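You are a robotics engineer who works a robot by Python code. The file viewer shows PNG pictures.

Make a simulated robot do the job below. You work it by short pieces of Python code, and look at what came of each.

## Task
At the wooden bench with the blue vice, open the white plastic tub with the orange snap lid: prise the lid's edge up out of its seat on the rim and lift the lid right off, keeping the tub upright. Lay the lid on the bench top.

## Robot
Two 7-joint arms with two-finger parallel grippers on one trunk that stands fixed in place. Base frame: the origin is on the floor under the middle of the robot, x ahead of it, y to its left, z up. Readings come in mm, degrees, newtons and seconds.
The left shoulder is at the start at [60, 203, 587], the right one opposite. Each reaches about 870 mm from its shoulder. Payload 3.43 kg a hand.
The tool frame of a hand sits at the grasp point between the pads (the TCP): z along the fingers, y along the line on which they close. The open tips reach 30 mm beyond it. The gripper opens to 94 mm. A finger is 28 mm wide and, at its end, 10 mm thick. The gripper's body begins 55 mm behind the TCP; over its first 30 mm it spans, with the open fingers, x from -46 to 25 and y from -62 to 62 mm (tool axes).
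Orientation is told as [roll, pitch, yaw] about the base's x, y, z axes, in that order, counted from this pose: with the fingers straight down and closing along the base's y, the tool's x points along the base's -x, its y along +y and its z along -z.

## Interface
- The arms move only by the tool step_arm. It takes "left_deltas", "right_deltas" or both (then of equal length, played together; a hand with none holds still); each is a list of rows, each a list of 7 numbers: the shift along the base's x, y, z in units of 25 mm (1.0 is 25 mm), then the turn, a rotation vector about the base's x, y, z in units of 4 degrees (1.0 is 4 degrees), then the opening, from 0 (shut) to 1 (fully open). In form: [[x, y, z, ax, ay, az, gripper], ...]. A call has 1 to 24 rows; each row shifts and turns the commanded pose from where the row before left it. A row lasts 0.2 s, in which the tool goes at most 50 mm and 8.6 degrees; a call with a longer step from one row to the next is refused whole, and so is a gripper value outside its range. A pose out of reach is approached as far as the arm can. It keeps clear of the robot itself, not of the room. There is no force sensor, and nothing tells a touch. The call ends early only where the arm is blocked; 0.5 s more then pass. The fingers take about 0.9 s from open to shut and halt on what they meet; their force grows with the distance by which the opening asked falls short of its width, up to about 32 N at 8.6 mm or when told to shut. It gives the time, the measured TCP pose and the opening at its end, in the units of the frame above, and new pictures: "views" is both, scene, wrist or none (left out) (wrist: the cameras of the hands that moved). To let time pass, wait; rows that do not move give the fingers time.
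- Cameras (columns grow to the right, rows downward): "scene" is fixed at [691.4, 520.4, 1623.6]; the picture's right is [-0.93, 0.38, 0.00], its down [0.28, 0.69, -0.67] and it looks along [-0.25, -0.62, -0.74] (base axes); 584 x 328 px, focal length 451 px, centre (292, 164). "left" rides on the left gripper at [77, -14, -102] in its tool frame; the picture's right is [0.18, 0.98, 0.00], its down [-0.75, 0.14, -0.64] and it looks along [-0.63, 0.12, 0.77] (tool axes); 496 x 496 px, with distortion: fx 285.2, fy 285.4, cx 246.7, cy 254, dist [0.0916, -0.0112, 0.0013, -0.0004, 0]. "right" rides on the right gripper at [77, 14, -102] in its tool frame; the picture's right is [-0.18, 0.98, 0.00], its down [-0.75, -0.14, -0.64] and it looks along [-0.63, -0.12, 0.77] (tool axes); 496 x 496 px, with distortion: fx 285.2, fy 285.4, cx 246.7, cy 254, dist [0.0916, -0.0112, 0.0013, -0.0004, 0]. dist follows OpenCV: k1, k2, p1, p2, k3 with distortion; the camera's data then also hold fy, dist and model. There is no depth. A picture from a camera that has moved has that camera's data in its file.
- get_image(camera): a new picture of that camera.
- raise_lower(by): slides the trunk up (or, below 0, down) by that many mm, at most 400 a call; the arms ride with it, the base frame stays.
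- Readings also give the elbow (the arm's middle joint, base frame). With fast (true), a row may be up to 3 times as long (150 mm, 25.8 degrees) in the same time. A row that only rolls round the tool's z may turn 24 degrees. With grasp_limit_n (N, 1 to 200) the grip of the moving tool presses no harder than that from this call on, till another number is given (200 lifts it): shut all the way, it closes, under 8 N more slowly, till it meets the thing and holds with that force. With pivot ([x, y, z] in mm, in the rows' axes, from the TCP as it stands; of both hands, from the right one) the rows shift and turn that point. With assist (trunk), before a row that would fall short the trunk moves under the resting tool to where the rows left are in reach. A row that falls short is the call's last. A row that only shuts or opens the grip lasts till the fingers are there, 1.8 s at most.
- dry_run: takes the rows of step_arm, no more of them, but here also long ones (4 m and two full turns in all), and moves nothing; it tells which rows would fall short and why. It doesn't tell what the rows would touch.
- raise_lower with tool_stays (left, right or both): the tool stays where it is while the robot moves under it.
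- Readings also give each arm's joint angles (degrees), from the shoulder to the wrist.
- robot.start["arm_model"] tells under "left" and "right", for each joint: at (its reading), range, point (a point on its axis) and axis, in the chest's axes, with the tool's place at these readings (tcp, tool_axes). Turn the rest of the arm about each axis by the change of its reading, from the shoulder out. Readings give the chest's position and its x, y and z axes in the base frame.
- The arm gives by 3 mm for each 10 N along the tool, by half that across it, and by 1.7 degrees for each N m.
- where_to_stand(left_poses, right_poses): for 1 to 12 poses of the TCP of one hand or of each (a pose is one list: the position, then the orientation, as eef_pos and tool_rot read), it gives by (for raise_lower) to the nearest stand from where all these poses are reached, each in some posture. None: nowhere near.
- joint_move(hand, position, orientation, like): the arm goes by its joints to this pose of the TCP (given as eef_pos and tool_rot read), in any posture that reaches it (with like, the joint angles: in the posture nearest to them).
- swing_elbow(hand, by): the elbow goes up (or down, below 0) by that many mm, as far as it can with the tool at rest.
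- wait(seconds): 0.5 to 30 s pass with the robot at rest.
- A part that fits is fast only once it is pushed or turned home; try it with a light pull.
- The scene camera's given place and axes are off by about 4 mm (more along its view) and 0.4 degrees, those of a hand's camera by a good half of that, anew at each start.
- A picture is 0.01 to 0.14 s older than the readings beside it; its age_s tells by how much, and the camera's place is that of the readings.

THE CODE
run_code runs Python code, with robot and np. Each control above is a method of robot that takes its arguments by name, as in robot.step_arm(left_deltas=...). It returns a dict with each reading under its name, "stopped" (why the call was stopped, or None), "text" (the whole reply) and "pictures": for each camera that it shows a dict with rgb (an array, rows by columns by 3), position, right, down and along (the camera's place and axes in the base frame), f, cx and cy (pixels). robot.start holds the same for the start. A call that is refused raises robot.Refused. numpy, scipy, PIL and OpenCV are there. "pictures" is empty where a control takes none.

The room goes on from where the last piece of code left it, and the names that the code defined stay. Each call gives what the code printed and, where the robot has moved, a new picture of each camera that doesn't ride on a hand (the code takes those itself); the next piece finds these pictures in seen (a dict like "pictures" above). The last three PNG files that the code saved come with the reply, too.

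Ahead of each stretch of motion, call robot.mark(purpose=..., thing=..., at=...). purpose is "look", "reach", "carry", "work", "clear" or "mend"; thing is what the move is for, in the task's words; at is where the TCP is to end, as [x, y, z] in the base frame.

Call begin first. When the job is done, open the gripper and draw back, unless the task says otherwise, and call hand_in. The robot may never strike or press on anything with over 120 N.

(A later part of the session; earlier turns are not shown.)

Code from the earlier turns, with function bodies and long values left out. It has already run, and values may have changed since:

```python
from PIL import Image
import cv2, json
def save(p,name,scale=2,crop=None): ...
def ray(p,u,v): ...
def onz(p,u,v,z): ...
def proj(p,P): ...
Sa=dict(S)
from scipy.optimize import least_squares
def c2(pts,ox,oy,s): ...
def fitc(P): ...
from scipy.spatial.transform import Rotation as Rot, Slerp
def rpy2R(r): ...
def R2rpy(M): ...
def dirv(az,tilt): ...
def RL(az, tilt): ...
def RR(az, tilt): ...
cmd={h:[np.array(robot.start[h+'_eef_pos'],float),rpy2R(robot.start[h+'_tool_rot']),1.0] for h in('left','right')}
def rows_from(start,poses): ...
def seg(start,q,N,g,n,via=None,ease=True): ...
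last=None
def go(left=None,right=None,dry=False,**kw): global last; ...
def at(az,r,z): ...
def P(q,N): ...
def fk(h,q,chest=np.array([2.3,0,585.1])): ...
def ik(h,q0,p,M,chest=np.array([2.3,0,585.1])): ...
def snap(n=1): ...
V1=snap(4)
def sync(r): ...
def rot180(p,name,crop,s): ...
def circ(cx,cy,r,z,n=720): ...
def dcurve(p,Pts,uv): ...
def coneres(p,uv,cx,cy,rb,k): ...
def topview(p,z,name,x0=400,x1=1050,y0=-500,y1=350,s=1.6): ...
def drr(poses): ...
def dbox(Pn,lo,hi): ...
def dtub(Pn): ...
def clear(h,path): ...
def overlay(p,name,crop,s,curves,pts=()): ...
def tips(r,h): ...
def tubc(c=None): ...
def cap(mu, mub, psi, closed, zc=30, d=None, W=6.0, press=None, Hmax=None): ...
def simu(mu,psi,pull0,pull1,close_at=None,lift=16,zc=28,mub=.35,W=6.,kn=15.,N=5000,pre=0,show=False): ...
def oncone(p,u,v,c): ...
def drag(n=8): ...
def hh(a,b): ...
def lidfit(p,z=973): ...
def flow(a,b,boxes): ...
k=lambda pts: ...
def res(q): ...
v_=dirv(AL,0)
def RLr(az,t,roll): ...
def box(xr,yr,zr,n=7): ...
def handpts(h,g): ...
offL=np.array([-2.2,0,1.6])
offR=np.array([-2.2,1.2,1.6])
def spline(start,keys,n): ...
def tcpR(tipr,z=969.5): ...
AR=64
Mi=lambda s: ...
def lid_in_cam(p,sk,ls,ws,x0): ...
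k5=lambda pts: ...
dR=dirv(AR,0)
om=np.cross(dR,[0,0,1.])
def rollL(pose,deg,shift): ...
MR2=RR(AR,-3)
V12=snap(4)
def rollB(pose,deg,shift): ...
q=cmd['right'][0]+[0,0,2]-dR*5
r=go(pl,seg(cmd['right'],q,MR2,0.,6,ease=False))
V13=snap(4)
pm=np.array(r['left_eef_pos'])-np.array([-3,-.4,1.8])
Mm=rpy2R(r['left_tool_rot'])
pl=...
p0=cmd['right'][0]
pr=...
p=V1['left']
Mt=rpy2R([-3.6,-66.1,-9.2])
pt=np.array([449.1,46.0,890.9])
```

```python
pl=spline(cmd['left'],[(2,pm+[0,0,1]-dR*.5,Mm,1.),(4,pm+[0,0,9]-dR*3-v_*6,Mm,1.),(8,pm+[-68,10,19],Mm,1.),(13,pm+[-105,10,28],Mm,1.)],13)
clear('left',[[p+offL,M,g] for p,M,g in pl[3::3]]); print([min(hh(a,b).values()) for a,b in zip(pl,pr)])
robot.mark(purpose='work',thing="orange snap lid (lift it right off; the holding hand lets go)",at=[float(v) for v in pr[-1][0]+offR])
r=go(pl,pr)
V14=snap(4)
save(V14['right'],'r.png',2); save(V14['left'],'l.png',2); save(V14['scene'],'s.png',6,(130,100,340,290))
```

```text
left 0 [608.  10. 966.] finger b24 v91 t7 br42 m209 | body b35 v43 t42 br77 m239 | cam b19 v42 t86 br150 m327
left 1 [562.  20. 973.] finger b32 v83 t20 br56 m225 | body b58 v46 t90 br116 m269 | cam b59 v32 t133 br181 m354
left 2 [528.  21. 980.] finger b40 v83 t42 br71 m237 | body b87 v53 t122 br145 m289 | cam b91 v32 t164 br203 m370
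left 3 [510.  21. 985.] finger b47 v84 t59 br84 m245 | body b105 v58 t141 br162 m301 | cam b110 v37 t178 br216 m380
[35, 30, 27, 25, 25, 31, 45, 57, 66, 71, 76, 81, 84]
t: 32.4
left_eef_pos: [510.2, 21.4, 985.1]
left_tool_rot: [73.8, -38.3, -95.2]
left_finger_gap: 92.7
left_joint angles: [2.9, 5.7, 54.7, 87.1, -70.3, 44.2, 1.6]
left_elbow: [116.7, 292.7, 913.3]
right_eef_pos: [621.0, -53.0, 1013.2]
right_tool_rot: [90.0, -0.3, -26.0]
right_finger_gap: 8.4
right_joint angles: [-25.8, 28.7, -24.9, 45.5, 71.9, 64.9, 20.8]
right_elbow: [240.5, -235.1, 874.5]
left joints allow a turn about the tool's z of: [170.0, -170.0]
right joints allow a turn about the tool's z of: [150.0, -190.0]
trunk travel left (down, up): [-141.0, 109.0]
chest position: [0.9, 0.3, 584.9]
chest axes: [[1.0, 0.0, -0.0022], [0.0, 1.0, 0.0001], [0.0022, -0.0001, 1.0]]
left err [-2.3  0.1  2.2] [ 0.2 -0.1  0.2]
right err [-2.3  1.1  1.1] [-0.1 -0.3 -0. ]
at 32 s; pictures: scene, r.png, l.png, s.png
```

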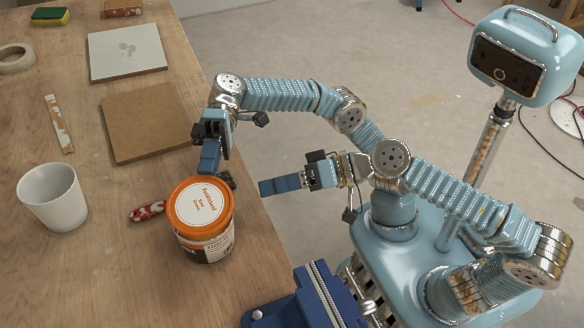

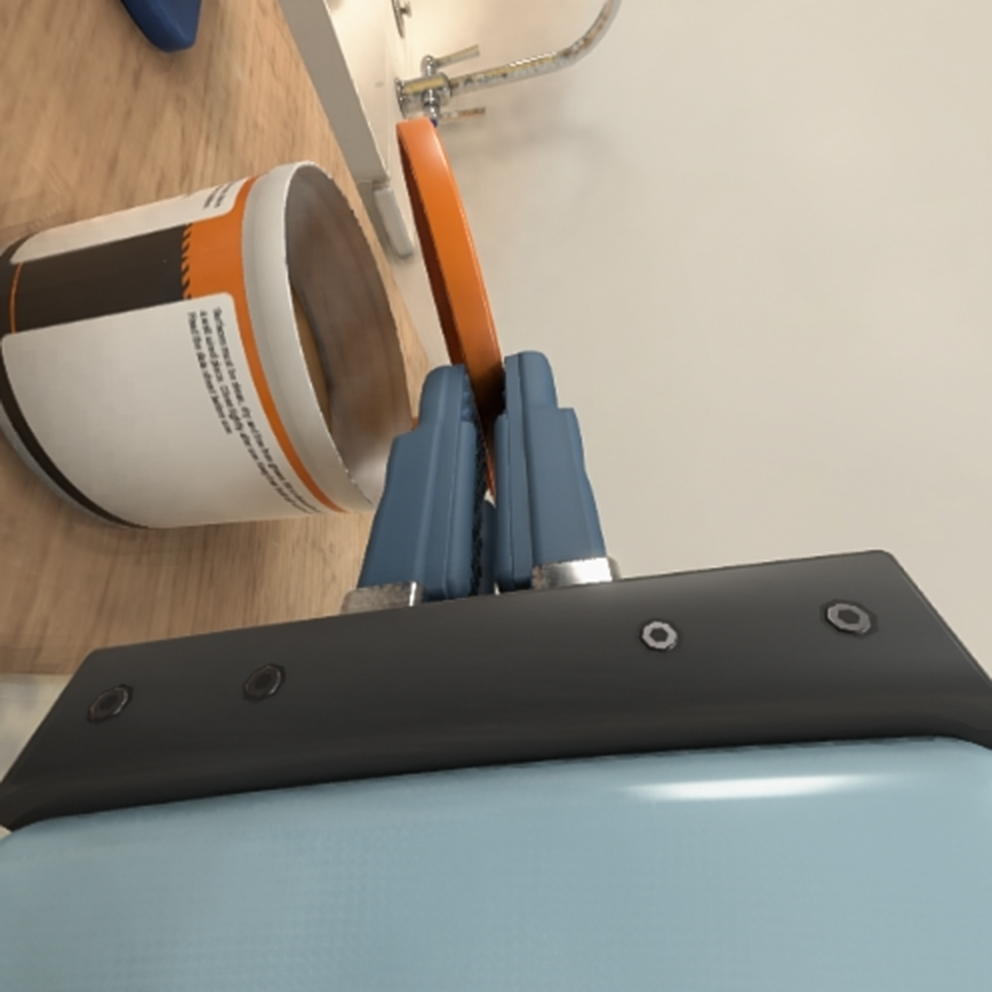

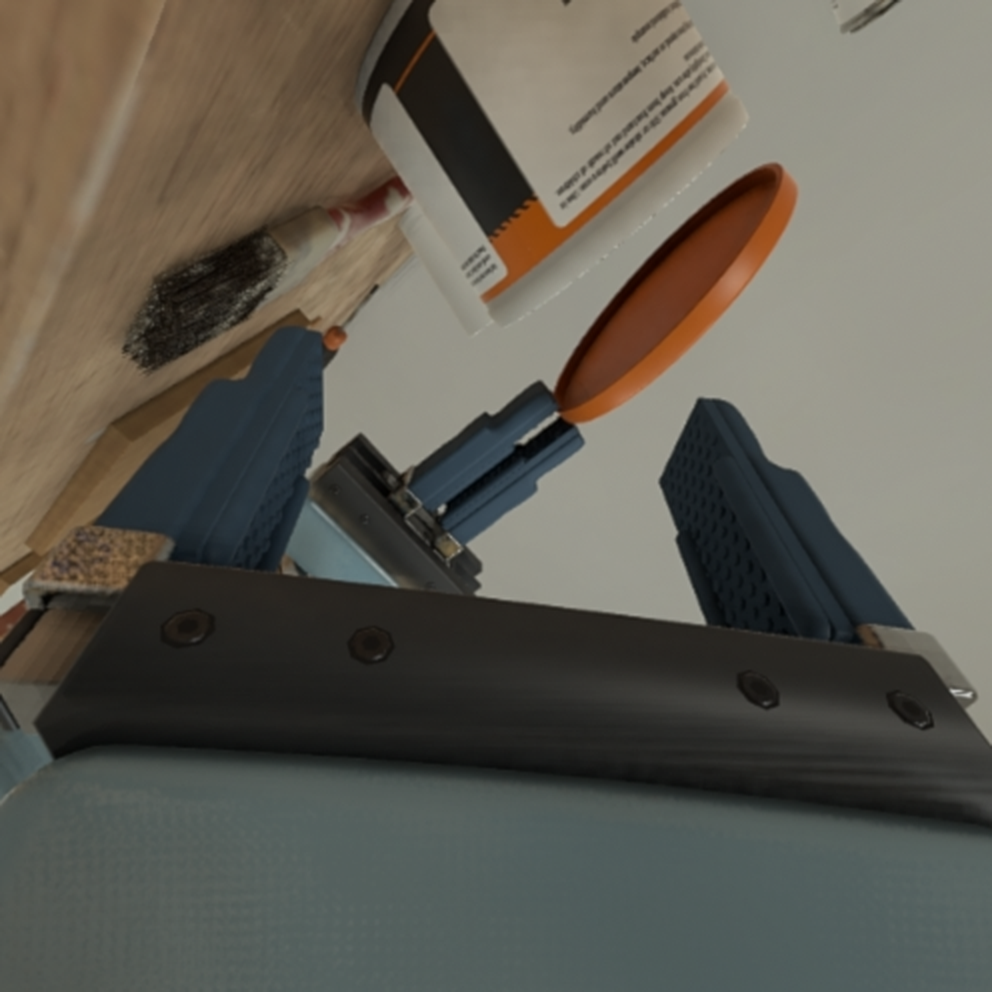

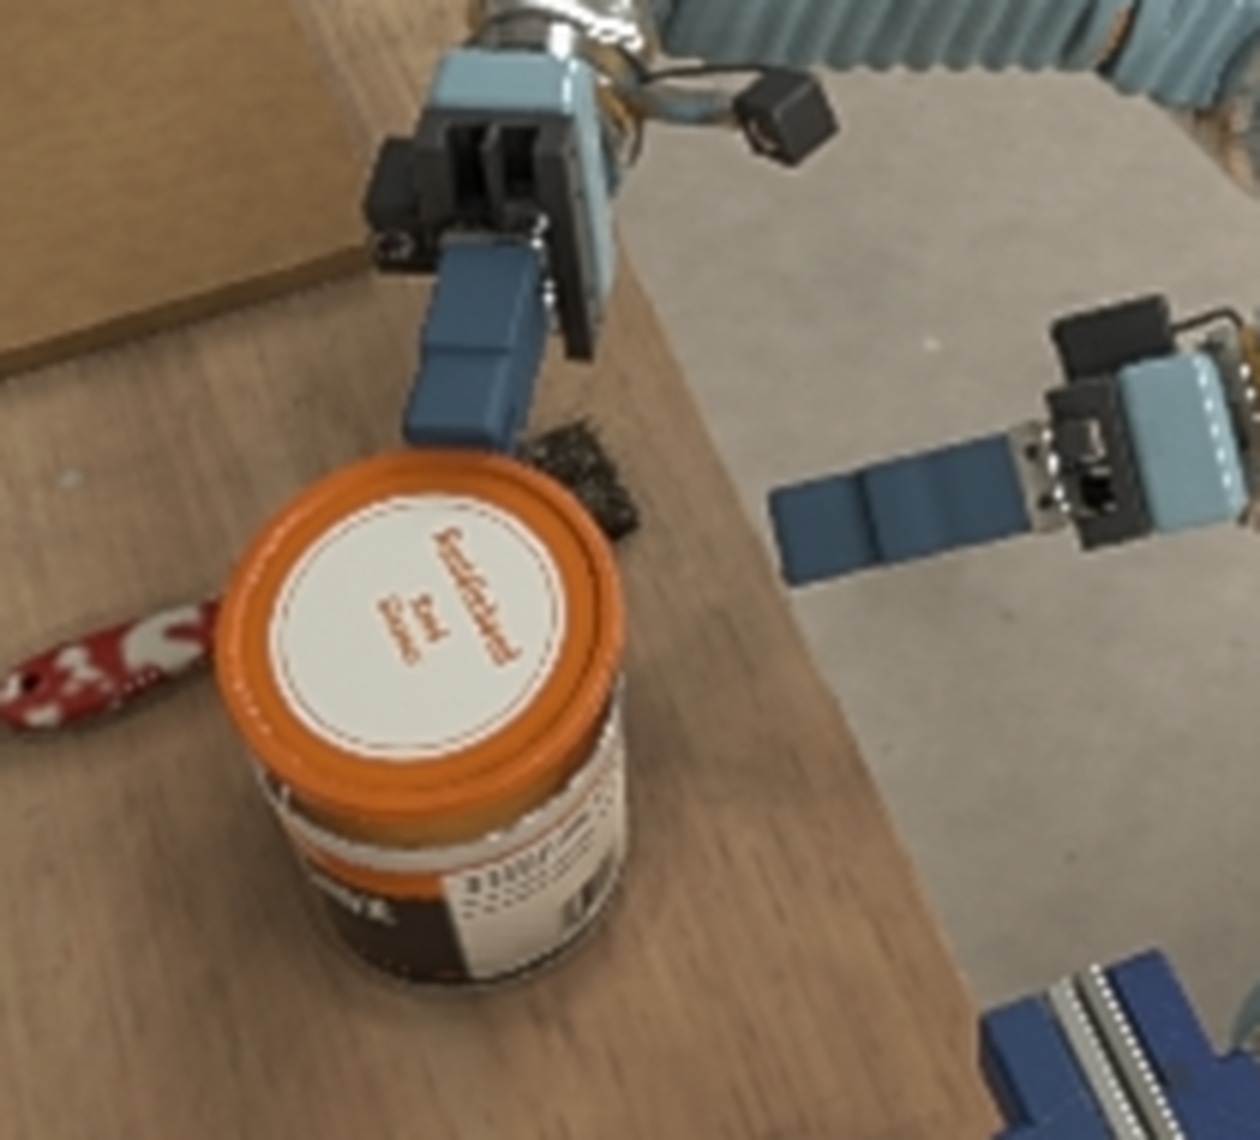

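```python
save(V14['left'],'l.png',7,(265,70,410,225)); save(V14['right'],'r.png',7,(180,50,290,210))
Mt=rpy2R(last['right_tool_rot']); pt=np.array(last['right_eef_pos'])
def orange(p,box_):
    im=cv2.resize(p['rgb'],None,fx=4,fy=4,interpolation=cv2.INTER_CUBIC).astype(float); m=((im[...,0]>1.45*im[...,1])&(im[...,0]>1.8*im[...,2])&(im[...,0]>40)).astype(np.uint8)
    mm=np.zeros_like(m); x0,y0,x1,y1=[4*b for b in box_]; mm[y0:y1,x0:x1]=m[y0:y1,x0:x1]
    c=max(cv2.findContours(mm,cv2.RETR_EXTERNAL,cv2.CHAIN_APPROX_NONE)[0],key=cv2.contourArea); return (cv2.convexHull(c)[:,0]+.5)/4-.5
hl=orange(V14['left'],(274,76,405,215)); print(len(hl))
def lidpts(q):
    Q=Mt@Rot.from_euler('xz',q[3:5],degrees=True).as_matrix(); a=np.linspace(0,2*np.pi,180,endpoint=False)
    ring=lambda r_,y:np.stack([r_*np.cos(a),0*a+y,r_*np.sin(a)],1)@Q.T+pt+Mt@q[:3]
    return ring(57.7,-4.6),ring(57.7,3.3),ring(56.5,4.6)
def sup(uv,n=24):
    a=np.linspace(0,2*np.pi,n,endpoint=False); return (uv@np.stack([np.cos(a),np.sin(a)])).max(0)
skR=[(398/2,140/2),(408/2,200/2),(428/2,280/2),(450/2,355/2)]
def res(q):
    rg=lidpts(q); return np.r_[sup(proj(V14['left'],np.vstack(rg)))-sup(hl),dcurve(V14['right'],rg[0],skR),(q[0])*.3,(q[2]-84)*.5]
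o=least_squares(res,[0,-8,84,8,0],diff_step=1e-3,loss='soft_l1'); print(o.x.round(1),o.fun.round(1)); LID=o.x
rg=lidpts(LID); lt=(rg[0]-pt)@Mt; print('far bottom edge in tool frame',lt[np.argmax(lt[:,2])].round(1),'near',lt[np.argmin(lt[:,2])].round(1))
overlay(V14['right'],'r.png',(180,50,290,260),5,rg); overlay(V14['left'],'l.png',(265,70,410,225),7,rg)
```

```text
74
[-0.2 -8.1 87.8 11.9 -0.7] [-0.1 -0.4 -0.3  0.2  0.8  0.8 -0.3 -0.4 -0.5 -0.3  1.   1.7  0.6 -0.1
 -0.2 -0.3  0.4  0.5  0.4  0.1 -0.1 -0.4  0.3  0.2  0.2  0.9  0.9  0.2
 -0.1  1.9]
far bottom edge in tool frame [ -0.4 -24.5 143.4] near [-0.2 -0.7 30.4]
at 32 s; pictures: r.png, l.png
```

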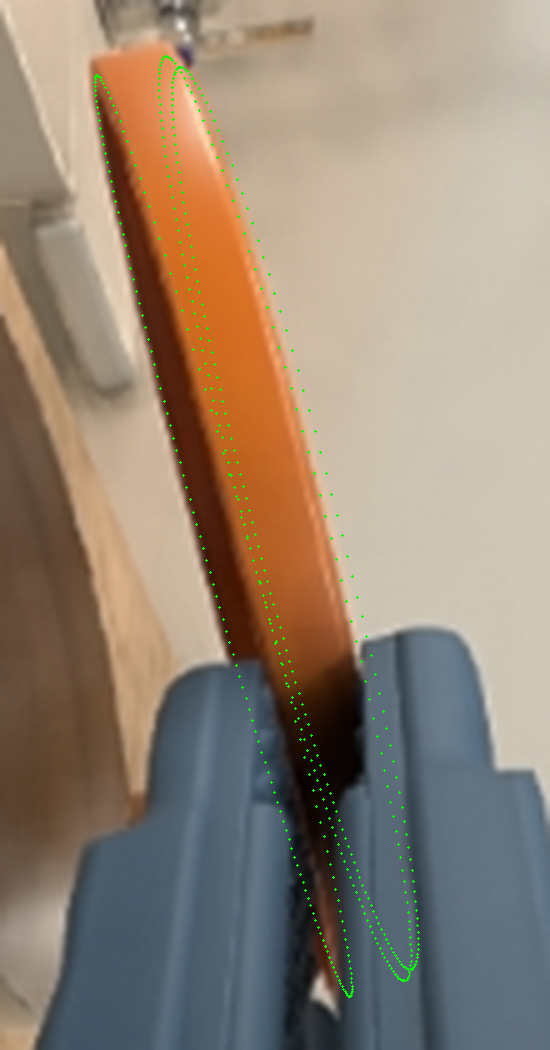

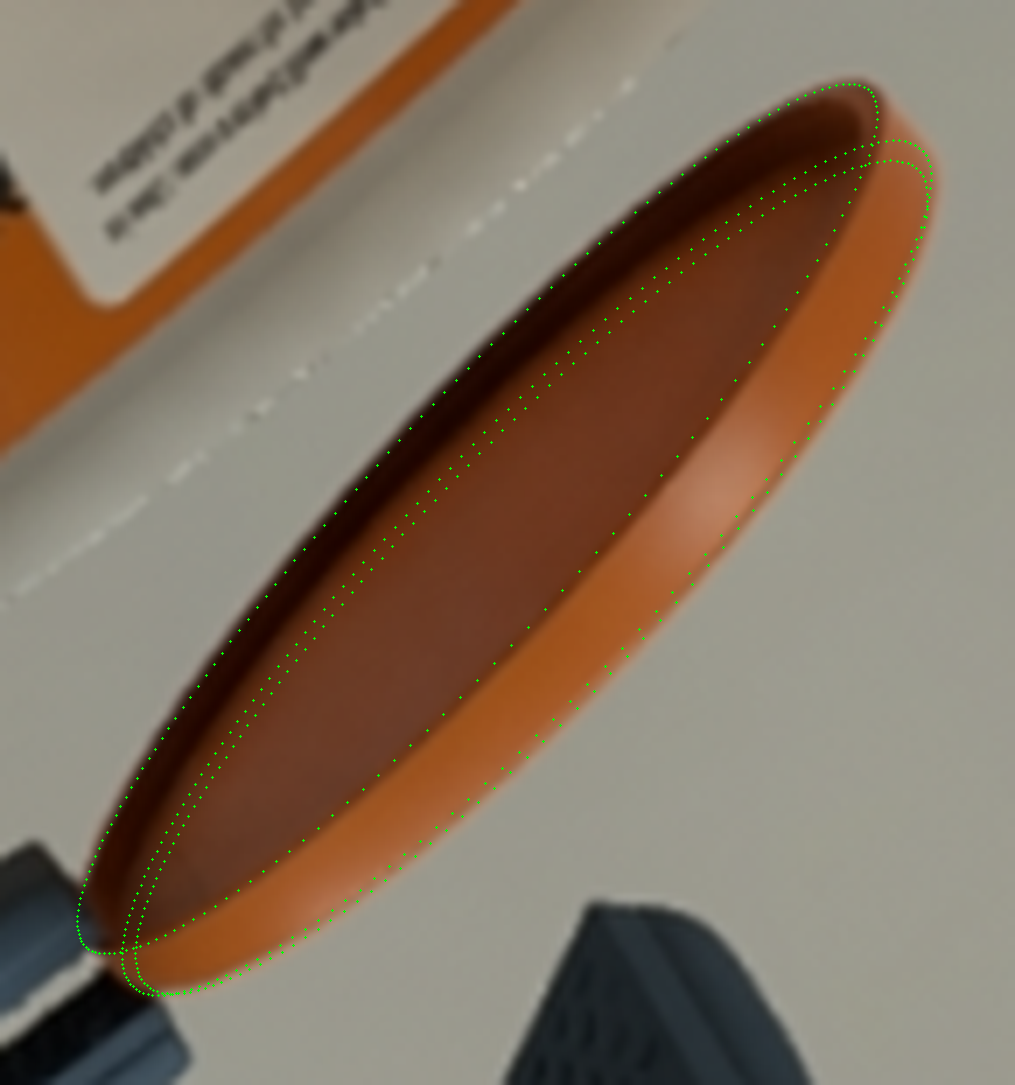

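```python
AZ=5; TIP=np.array([697.,-183,0])
def poseR(h,t,g=0.,tip=None,az=None):
    M=RR(AZ if az is None else az,t); return [(TIP if tip is None else np.array(tip))+[0,0,h]-M[:,2]*30-offR,M,g]
pr=spline(cmd['right'],[(2,cmd['right'][0]+[1,-3,0],RR(63,0),0.),(9,*poseR(1012,1,tip=[672,-125,0],az=33)),(15,*poseR(968,7,tip=[694,-178,0],az=9)),(19,*poseR(940,9))],19)
for i,(p,M,g) in enumerate(pr):
    if i%2==0:
        Lp=(np.vstack(rg)-pt)@Mt@M.T+p+offR
        print(i,'lid: tub %.0f bench %.0f brush %.0f mdf %.0f'%(dtub(Lp),Lp[:,2].min()-880,dbox(Lp,(690,-112,880),(798,-76,898)),dbox(Lp,(618,-490,880),(805,-248,893))),'hands',min(hh(cmd['left'],pr[i]).values()))
clear('right',[[p+offR,M,.1] for p,M,g in pr[::3]+[poseR(924,9),poseR(910,17),poseR(902,23),poseR(898.5,27)]])
print(go(right=pr+[poseR(924,9),poseR(910,17),poseR(902,23),poseR(898.5,27)],dry=True)['text'])
q=np.array(last['right_joint angles'])
for i,(p,M,g) in enumerate(pr+[poseR(924,9),poseR(910,17),poseR(902,23),poseR(898.5,27)]):
    q,e=ik('right',q,p,M)
    if i%2==0: pts=fk('right',q)[2]; print(i,q.round(),'elbow',pts[3].round(),'wrist',pts[5].round())
```

```text
0 lid: tub 15 bench 109 brush 121 mdf 246 hands 85
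2 lid: tub 15 bench 109 brush 117 mdf 238 hands 87
4 lid: tub 14 bench 108 brush 106 mdf 211 hands 94
6 lid: tub 15 bench 107 brush 95 mdf 176 hands 99
8 lid: tub 30 bench 105 brush 88 mdf 147 hands 101
10 lid: tub 56 bench 94 brush 76 mdf 119 hands 97
12 lid: tub 85 bench 71 brush 55 mdf 84 hands 92
14 lid: tub 105 bench 50 brush 39 mdf 57 hands 84
16 lid: tub 113 bench 34 brush 27 mdf 40 hands 77
18 lid: tub 117 bench 18 brush 17 mdf 26 hands 72
right 0 [ 621.  -54. 1014.] finger b109 v186 t25 br91 m169 | body b79 v257 t89 br61 m89 | cam b130 v252 t136 br120 m193
right 1 [ 626.  -72. 1014.] finger b109 v204 t29 br91 m156 | body b79 v270 t101 br61 m90 | cam b130 v257 t141 br120 m191
right 2 [ 639. -116. 1013.] finger b109 v251 t62 br91 m128 | body b79 v301 t125 br61 m84 | cam b130 v267 t149 br119 m186
right 3 [ 650. -150. 1010.] finger b106 v289 t98 br88 m111 | body b77 v320 t140 br60 m77 | cam b129 v269 t136 br114 m176
right 4 [ 660. -175.  988.] finger b83 v319 t127 br67 m88 | body b58 v329 t146 br47 m57 | cam b112 v265 t114 br95 m159
right 5 [ 666. -184.  965.] finger b60 v333 t139 br49 m68 | body b38 v322 t144 br32 m41 | cam b92 v260 t98 br74 m147
right 6 [ 667. -186.  945.] finger b39 v335 t142 br35 m55 | body b19 v318 t142 br22 m25 | cam b74 v258 t91 br56 m138
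right 7 [ 667. -186.  929.] finger b23 v335 t146 br29 m47 | body b3 v318 t141 br22 m14 | cam b58 v258 t90 br40 m132
right 8 [ 668. -186.  919.] finger b13 v335 t146 br27 m46 | body b2 v318 t138 br22 m15 | cam b60 v257 t85 br42 m132
right 9 [ 669. -185.  914.] finger b8 v335 t147 br27 m46 | body b5 v317 t136 br23 m16 | cam b64 v257 t81 br46 m133
right 10 [ 670. -185.  912.] finger b5 v335 t147 br27 m46 | body b8 v316 t135 br23 m17 | cam b68 v256 t78 br50 m134
every row is in reach
0 [-25.  29. -25.  46.  72.  65.  20.] elbow [ 244. -235.  878.] wrist [ 533. -239. 1012.]
2 [-26.  27. -26.  48.  72.  62.  20.] elbow [ 236. -238.  882.] wrist [ 527. -242. 1012.]
4 [-29.  23. -28.  54.  69.  55.  19.] elbow [ 215. -246.  892.] wrist [ 510. -251. 1013.]
6 [-33.  19. -31.  60.  64.  45.  21.] elbow [ 192. -252.  902.] wrist [ 491. -257. 1013.]
8 [-38.  17. -35.  64.  58.  35.  25.] elbow [ 177. -254.  908.] wrist [ 477. -254. 1014.]
10 [-45.  16. -42.  67.  49.  26.  34.] elbow [ 166. -248.  912.] wrist [ 469. -243. 1012.]
12 [-55.  18. -55.  70.  39.  20.  47.] elbow [ 159. -230.  916.] wrist [ 465. -228. 1004.]
14 [-62.  22. -65.  73.  35.  18.  54.] elbow [ 156. -208.  918.] wrist [ 466. -216.  995.]
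16 [-65.  24. -69.  75.  34.  16.  58.] elbow [ 156. -196.  918.] wrist [ 467. -208.  986.]
18 [-66.  24. -71.  77.  34.  15.  58.] elbow [ 154. -191.  918.] wrist [ 468. -204.  975.]
20 [-65.  28. -74.  75.  32.  24.  63.] elbow [ 164. -177.  915.] wrist [ 475. -204.  977.]
22 [-59.  32. -75.  64.  31.  41.  69.] elbow [ 190. -163.  904.] wrist [ 491. -203. 1004.]
at 32 s; pictures: scene
```

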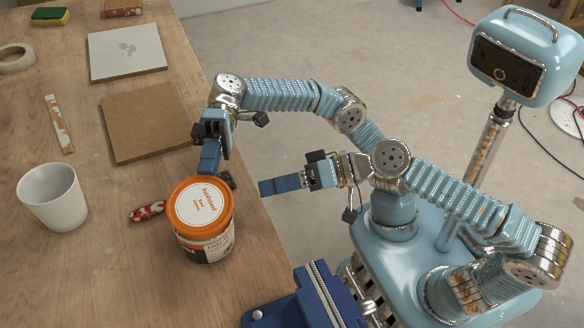

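```python
pr=spline(cmd['right'],[(2,cmd['right'][0]+[1,-3,1],RR(63,0),0.),(9,*poseR(1014,1,tip=[672,-125,0],az=33)),(15,*poseR(970,8,tip=[694,-178,0],az=9)),(19,*poseR(941,11))],19)
robot.mark(purpose='carry',thing='orange snap lid (to the bench top)',at=[float(v) for v in pr[-1][0]+offR])
r=go(right=pr)
V15=snap(4)
Lp=[(x-pt)@Mt@rpy2R(r['right_tool_rot']).T+r['right_eef_pos'] for x in rg]
overlay(V15['right'],'r.png',(0,0,400,330),3,Lp[:1]+[circ(752,-178,57.7,880,120)]); overlay(V15['scene'],'s.png',(90,100,300,280),6,[circ(756,-178,57.7,880,120)])
```

```text
t: 36.7
left_eef_pos: [510.3, 21.5, 985.1]
left_tool_rot: [73.8, -38.3, -95.2]
left_finger_gap: 92.7
left_joint angles: [2.9, 5.7, 54.7, 87.1, -70.3, 44.2, 1.6]
left_elbow: [116.0, 293.0, 916.0]
right_eef_pos: [666.3, -187.2, 946.7]
right_tool_rot: [78.7, -0.2, -84.8]
right_finger_gap: 8.4
right_joint angles: [-66.1, 24.7, -71.7, 74.1, 28.8, 19.3, 63.8]
right_elbow: [153.3, -189.4, 919.1]
right joints allow a turn about the tool's z of: [130.0, -290.0]
trunk travel left (down, up): [-141.0, 109.0]
chest position: [0.8, 0.3, 584.8]
chest axes: [[1.0, 0.0, -0.002], [0.0, 1.0, 0.0], [0.002, 0.0, 1.0]]
left err [-2.2  0.2  2.2] [ 0.2 -0.1  0.2]
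right err [-3.6 -0.4  1.6] [-0.2  0.3  0.2]
at 37 s; pictures: scene, r.png, s.png
```

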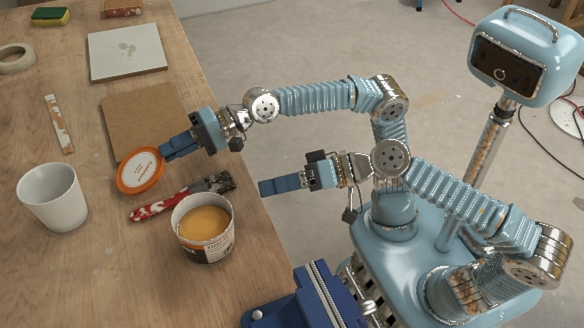

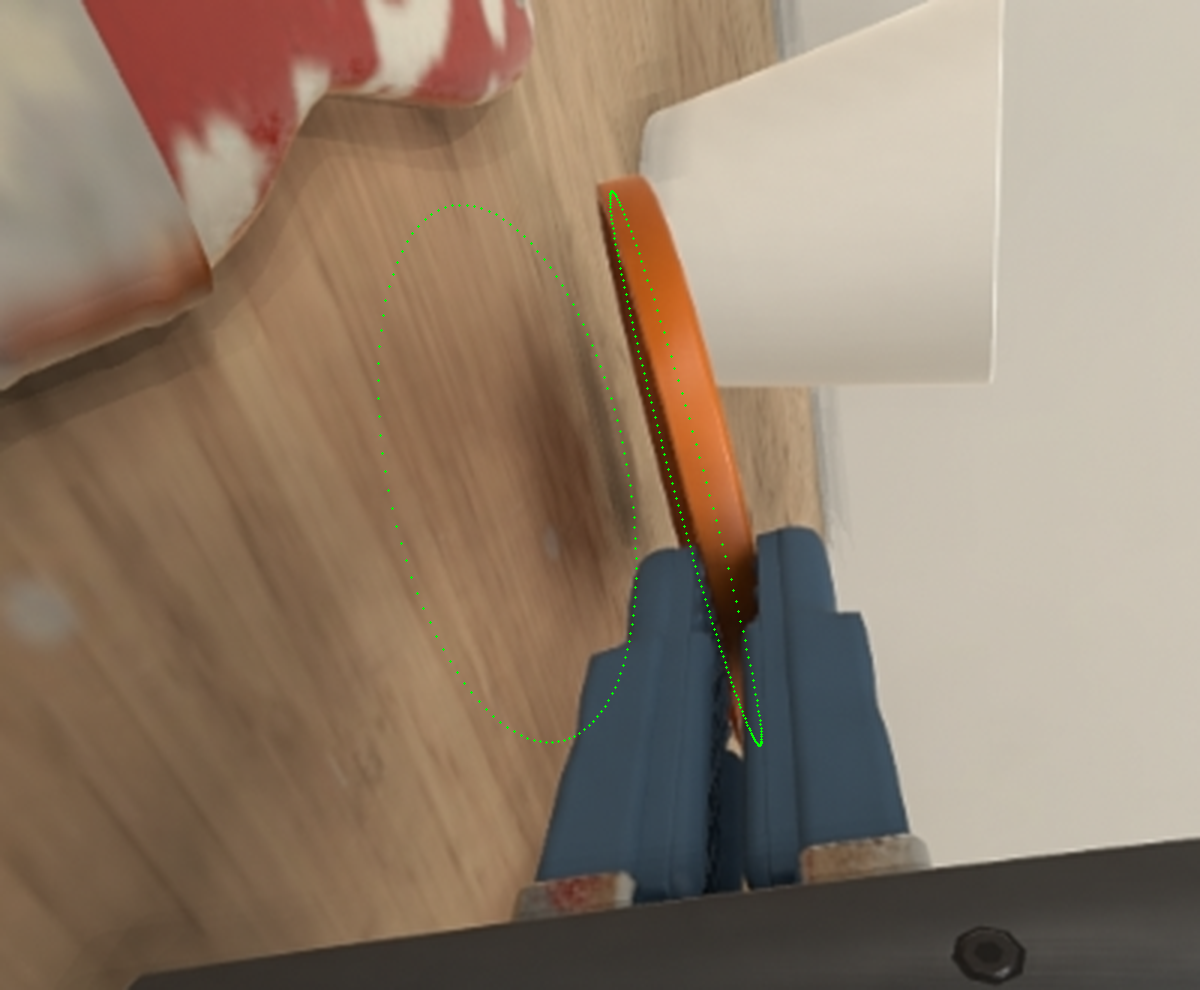

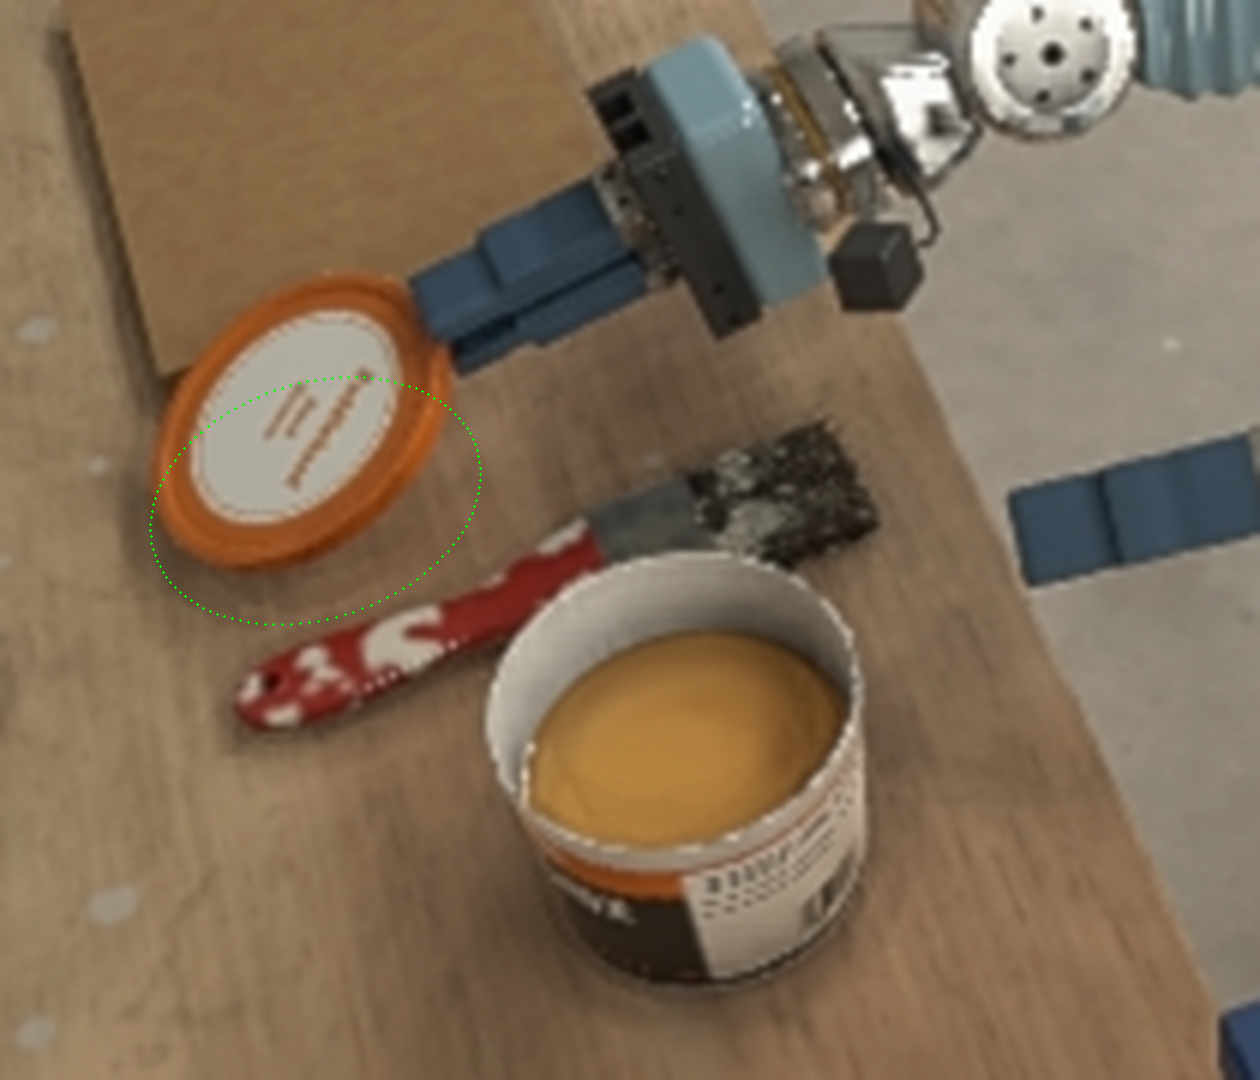

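```python
offR=np.array([-3.2,-0.2,1.6]); TIP=np.array([697.,-182,0])
pr=spline(cmd['right'],[(3,*poseR(928,12.5)),(6,*poseR(915,18)),(9,*poseR(905,22.5))],9)
clear('right',[[p+offR,M,.1] for p,M,g in pr[2::3]])
robot.mark(purpose='carry',thing='orange snap lid (lay it on the bench top)',at=[float(v) for v in pr[-1][0]+offR])
r=go(right=pr)
V16=snap(4)
overlay(V16['right'],'r.png',(0,0,400,330),3,[circ(752,-178,57.7,880,120)]); overlay(V16['scene'],'s.png',(90,100,300,280),6,[circ(756,-178,57.7,880,120)])
```

```text
right 0 [ 668. -185.  934.] finger b29 v334 t144 br29 m51 | body b13 v317 t140 br21 m21 | cam b69 v257 t88 br51 m137
right 1 [ 669. -184.  924.] finger b18 v334 t145 br27 m48 | body b9 v316 t137 br21 m19 | cam b67 v256 t84 br49 m135
right 2 [ 669. -184.  916.] finger b10 v334 t146 br26 m47 | body b7 v316 t136 br22 m18 | cam b66 v256 t80 br48 m134
t: 38.8
left_eef_pos: [510.4, 21.6, 985.0]
left_tool_rot: [73.8, -38.3, -95.2]
left_finger_gap: 92.7
left_joint angles: [2.9, 5.8, 54.7, 87.1, -70.4, 44.2, 1.6]
left_elbow: [116.0, 293.0, 916.0]
right_eef_pos: [669.7, -184.0, 917.3]
right_tool_rot: [67.7, 0.0, -85.0]
right_finger_gap: 8.9
right_joint angles: [-62.3, 29.4, -73.4, 68.5, 28.0, 33.5, 69.0]
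right_elbow: [172.3, -170.1, 910.7]
right joints allow a turn about the tool's z of: [120.0, -280.0]
trunk travel left (down, up): [-141.0, 109.0]
chest position: [0.7, 0.4, 584.8]
chest axes: [[1.0, 0.0, -0.0019], [0.0, 1.0, -0.0001], [0.0019, 0.0001, 1.0]]
left err [-2.1  0.3  2.1] [ 0.2 -0.1  0.2]
right err [-2.9  0.2  2.4] [ 0.  -0.2 -0. ]
at 39 s; pictures: scene, r.png, s.png
```

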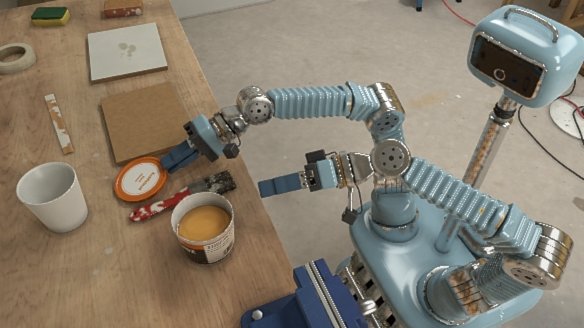

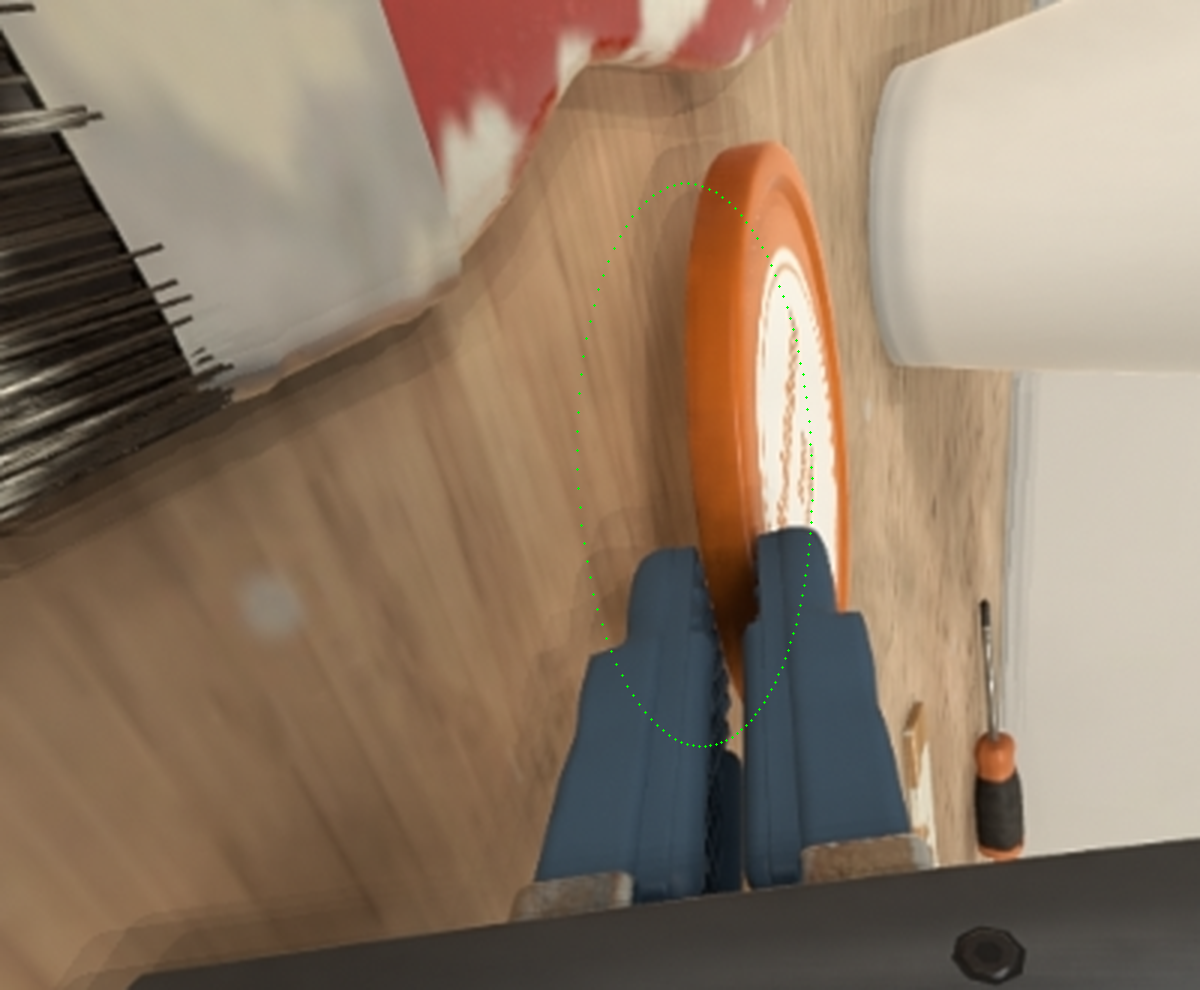

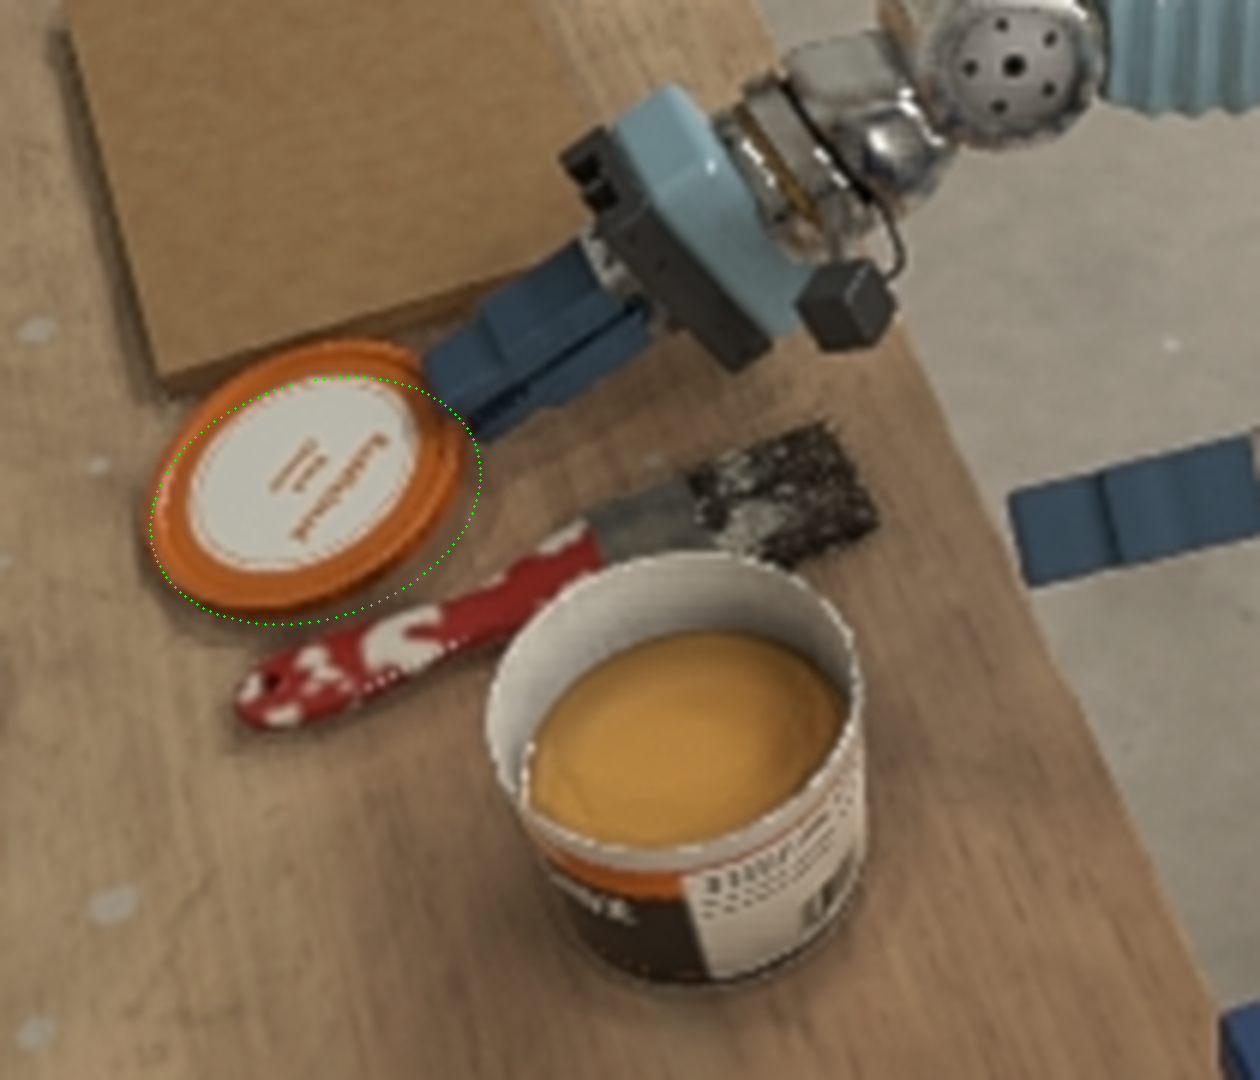

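```python
b=lambda d:TIP-dirv(AZ,0)*d
pr=[poseR(905,22.5,.17),poseR(903,24,.18),poseR(901.5,25,.19),poseR(901.5,25,.19,tip=b(3)),poseR(901.5,25,.19,tip=b(9))]
pr+=spline(pr[-1],[(2,*poseR(908,25,.22,tip=b(26))),(6,*poseR(962,22,.7,tip=b(80))),(9,*poseR(990,20,1.,tip=b(115)))],9)
clear('right',[[p+offR,M,g] for p,M,g in pr[2::2]+[pr[-1]]]); print([min(hh(cmd['left'],x).values()) for x in pr[4:]])
print(go(right=pr,dry=True)['text'])
```

```text
right 0 [ 670. -184.  914.] finger b4 v334 t145 br26 m46 | body b8 v315 t135 br22 m18 | cam b67 v255 t78 br49 m135
right 1 [ 661. -185.  914.] finger b4 v334 t146 br27 m45 | body b8 v316 t137 br24 m24 | cam b67 v256 t84 br49 m136
right 2 [ 644. -187.  921.] finger b9 v335 t146 br29 m45 | body b14 v318 t142 br26 m40 | cam b74 v258 t95 br57 m144
right 3 [ 618. -189.  944.] finger b24 v337 t144 br32 m45 | body b36 v321 t156 br44 m73 | cam b96 v260 t119 br87 m165
right 4 [ 590. -191.  973.] finger b41 v339 t149 br42 m55 | body b63 v324 t178 br78 m111 | cam b125 v263 t150 br125 m194
right 5 [ 566. -193.  992.] finger b51 v341 t161 br50 m71 | body b84 v327 t197 br105 m140 | cam b148 v266 t176 br154 m218
right 6 [ 554. -194. 1000.] finger b54 v343 t169 br55 m80 | body b92 v328 t206 br117 m152 | cam b159 v268 t187 br166 m229
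[71, 71, 71, 71, 74, 82, 85, 86, 87, 88]
every row is in reach
at 39 s; pictures: scene
```

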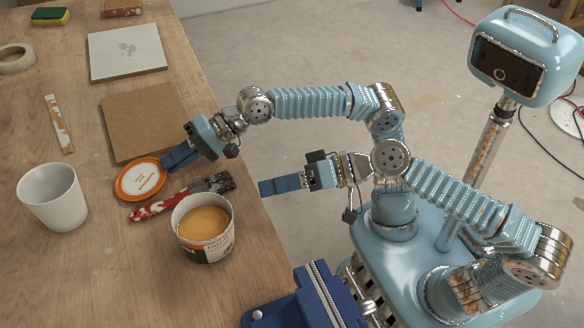

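```python
robot.mark(purpose='clear',thing='orange snap lid',at=[float(v) for v in pr[-1][0]+offR])
rest=pr[7:]
r=go(right=pr[:7])
V17=snap(3)
overlay(V17['right'],'r.png',(0,0,400,330),3,[circ(752,-178,57.7,880,120)]); overlay(V17['scene'],'s.png',(90,100,300,280),6,[circ(756,-178,57.7,880,120)])
```

```text
t: 41.0
left_eef_pos: [510.3, 21.5, 985.1]
left_tool_rot: [73.8, -38.3, -95.2]
left_finger_gap: 92.7
left_joint angles: [2.9, 5.7, 54.7, 87.1, -70.3, 44.2, 1.6]
left_elbow: [116.0, 293.0, 916.0]
right_eef_pos: [643.7, -185.5, 922.0]
right_tool_rot: [64.9, 0.0, -84.9]
right_finger_gap: 21.0
right_joint angles: [-68.6, 27.5, -78.4, 70.6, 24.2, 37.1, 71.4]
right_elbow: [156.3, -173.8, 917.5]
right joints allow a turn about the tool's z of: [120.0, -280.0]
trunk travel left (down, up): [-141.0, 109.0]
chest position: [0.8, 0.3, 584.8]
chest axes: [[1.0, 0.0, -0.002], [0.0, 1.0, -0.0001], [0.002, 0.0001, 1.0]]
left err [-2.2  0.2  2.2] [ 0.2 -0.1  0.2]
right err [-3.5  0.9  2.9] [-0.   0.1  0.1]
at 41 s; pictures: scene, r.png, s.png
```

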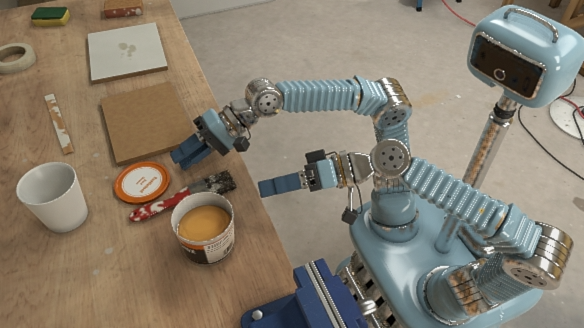

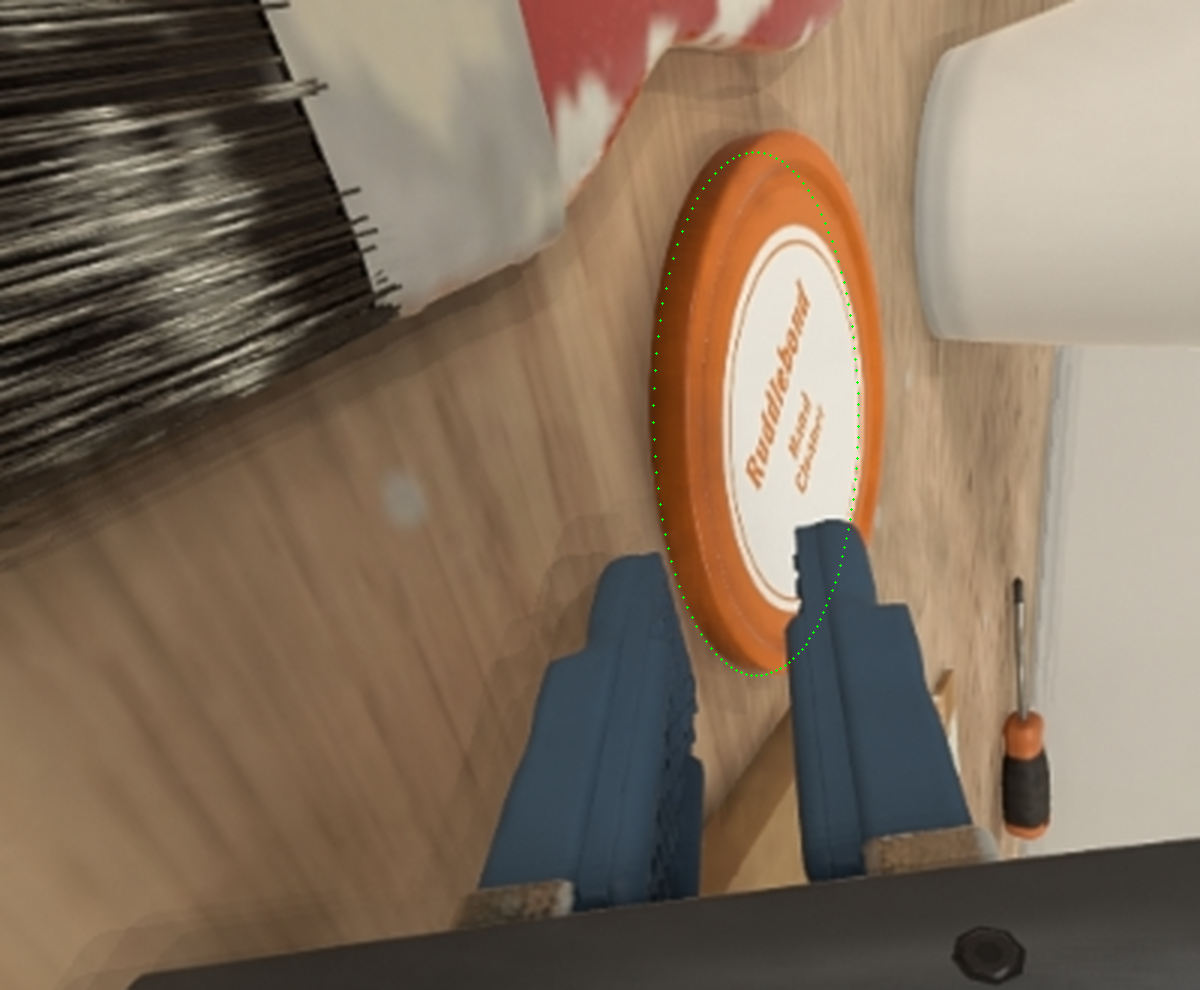

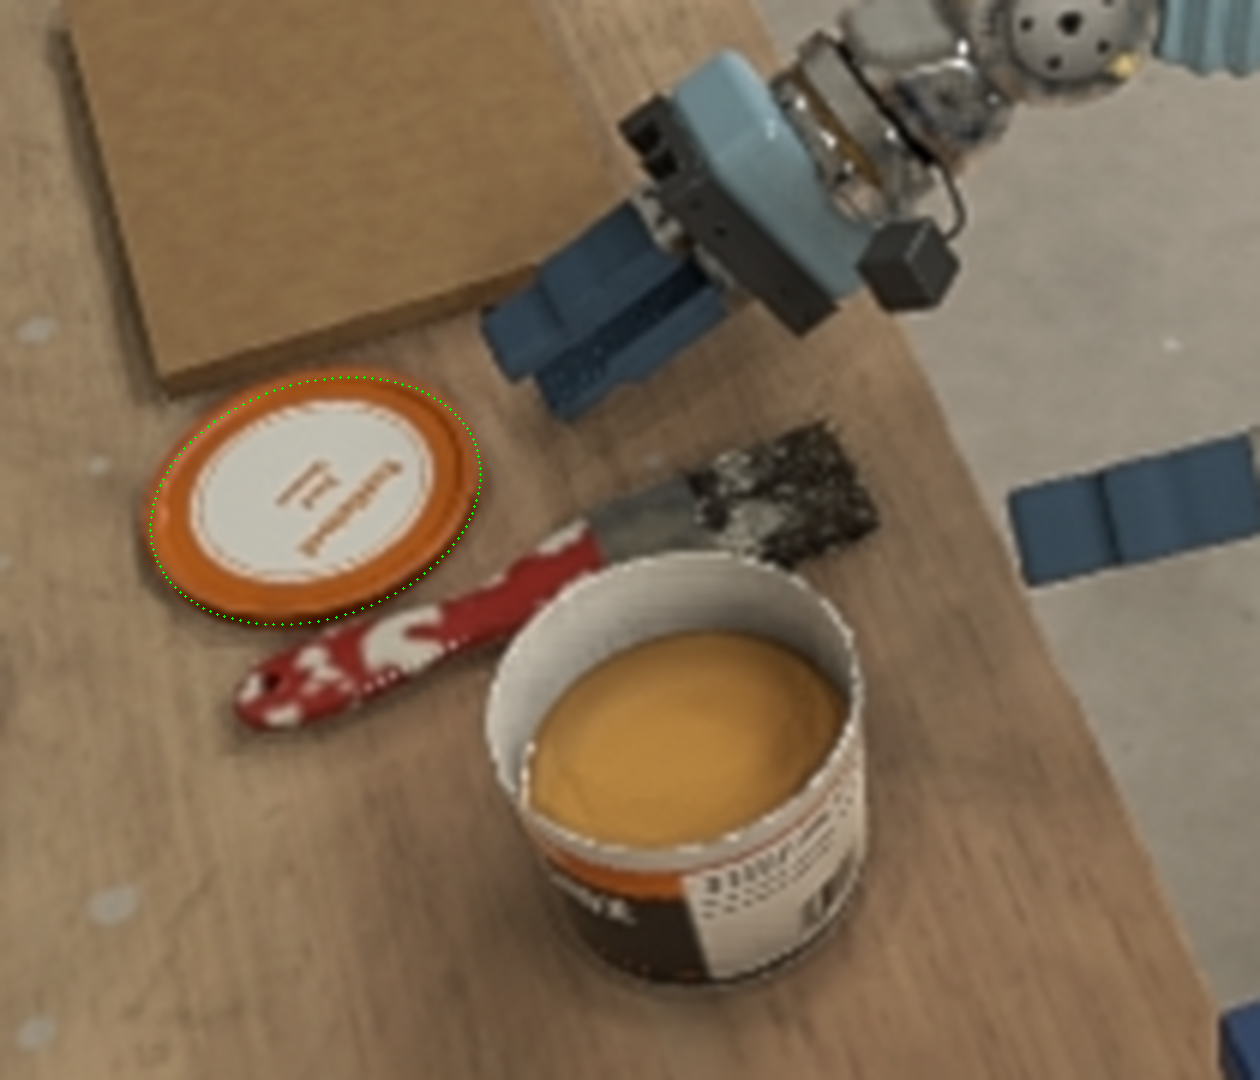

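```python
robot.mark(purpose='clear',thing='orange snap lid',at=[float(v) for v in rest[-1][0]+offR])
r=go(right=rest)
V18=snap(6)
a=Image.fromarray(Sa['rgb']).crop((0,0,390,328));b_=Image.fromarray(V18['scene']['rgb']).crop((0,0,390,328))
im=Image.new('RGB',(780,328));im.paste(a,(0,0));im.paste(b_,(390,0));im.resize((1716,722),Image.LANCZOS).save('s.png')
save(V18['right'],'r.png',2)
flow(Sa,V18['scene'],{'brush':(128,203,165,224),'bristles':(200,170,238,192),'board':(95,85,130,110),'cup':(16,160,90,232),'vice':(292,258,335,300),'stick':(42,92,78,156)})
rim=c2([(487,720),(520,630),(600,570),(700,552),(800,580),(855,660),(850,720),(780,810),(660,850),(560,830)],90,100,6)
print(fitc(np.array([onz(V17['scene'],u,v,971) for u,v in rim])))
```

```text
t: 42.9
left_eef_pos: [510.4, 21.5, 985.1]
left_tool_rot: [73.8, -38.3, -95.2]
left_finger_gap: 92.7
left_joint angles: [2.9, 5.8, 54.7, 87.1, -70.4, 44.1, 1.6]
left_elbow: [116.0, 293.0, 916.0]
right_eef_pos: [554.7, -194.0, 1001.3]
right_tool_rot: [69.9, -0.2, -84.7]
right_finger_gap: 94.0
right_joint angles: [-98.2, 23.3, -103.4, 73.6, 17.2, 41.3, 75.4]
right_elbow: [77.1, -190.4, 932.7]
right joints allow a turn about the tool's z of: [120.0, -280.0]
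trunk travel left (down, up): [-141.0, 109.0]
chest position: [0.6, 0.3, 584.8]
chest axes: [[1.0, 0.0, -0.0017], [0.0, 1.0, 0.0], [0.0017, 0.0, 1.0]]
left err [-2.1  0.2  2.2] [ 0.2 -0.1  0.2]
right err [-2.9  0.3  2.6] [-0.2  0.1  0.3]
brush [0.  0.2] 0.82
bristles [0. 0.] 0.99
board [0. 0.] 1.0
cup [0. 0.] 1.0
vice [0. 0.] 1.0
stick [0. 0.] 1.0
(array([663.4,  24.1,  54.2]), np.float64(0.29))
at 43 s; pictures: scene, s.png, r.png
```

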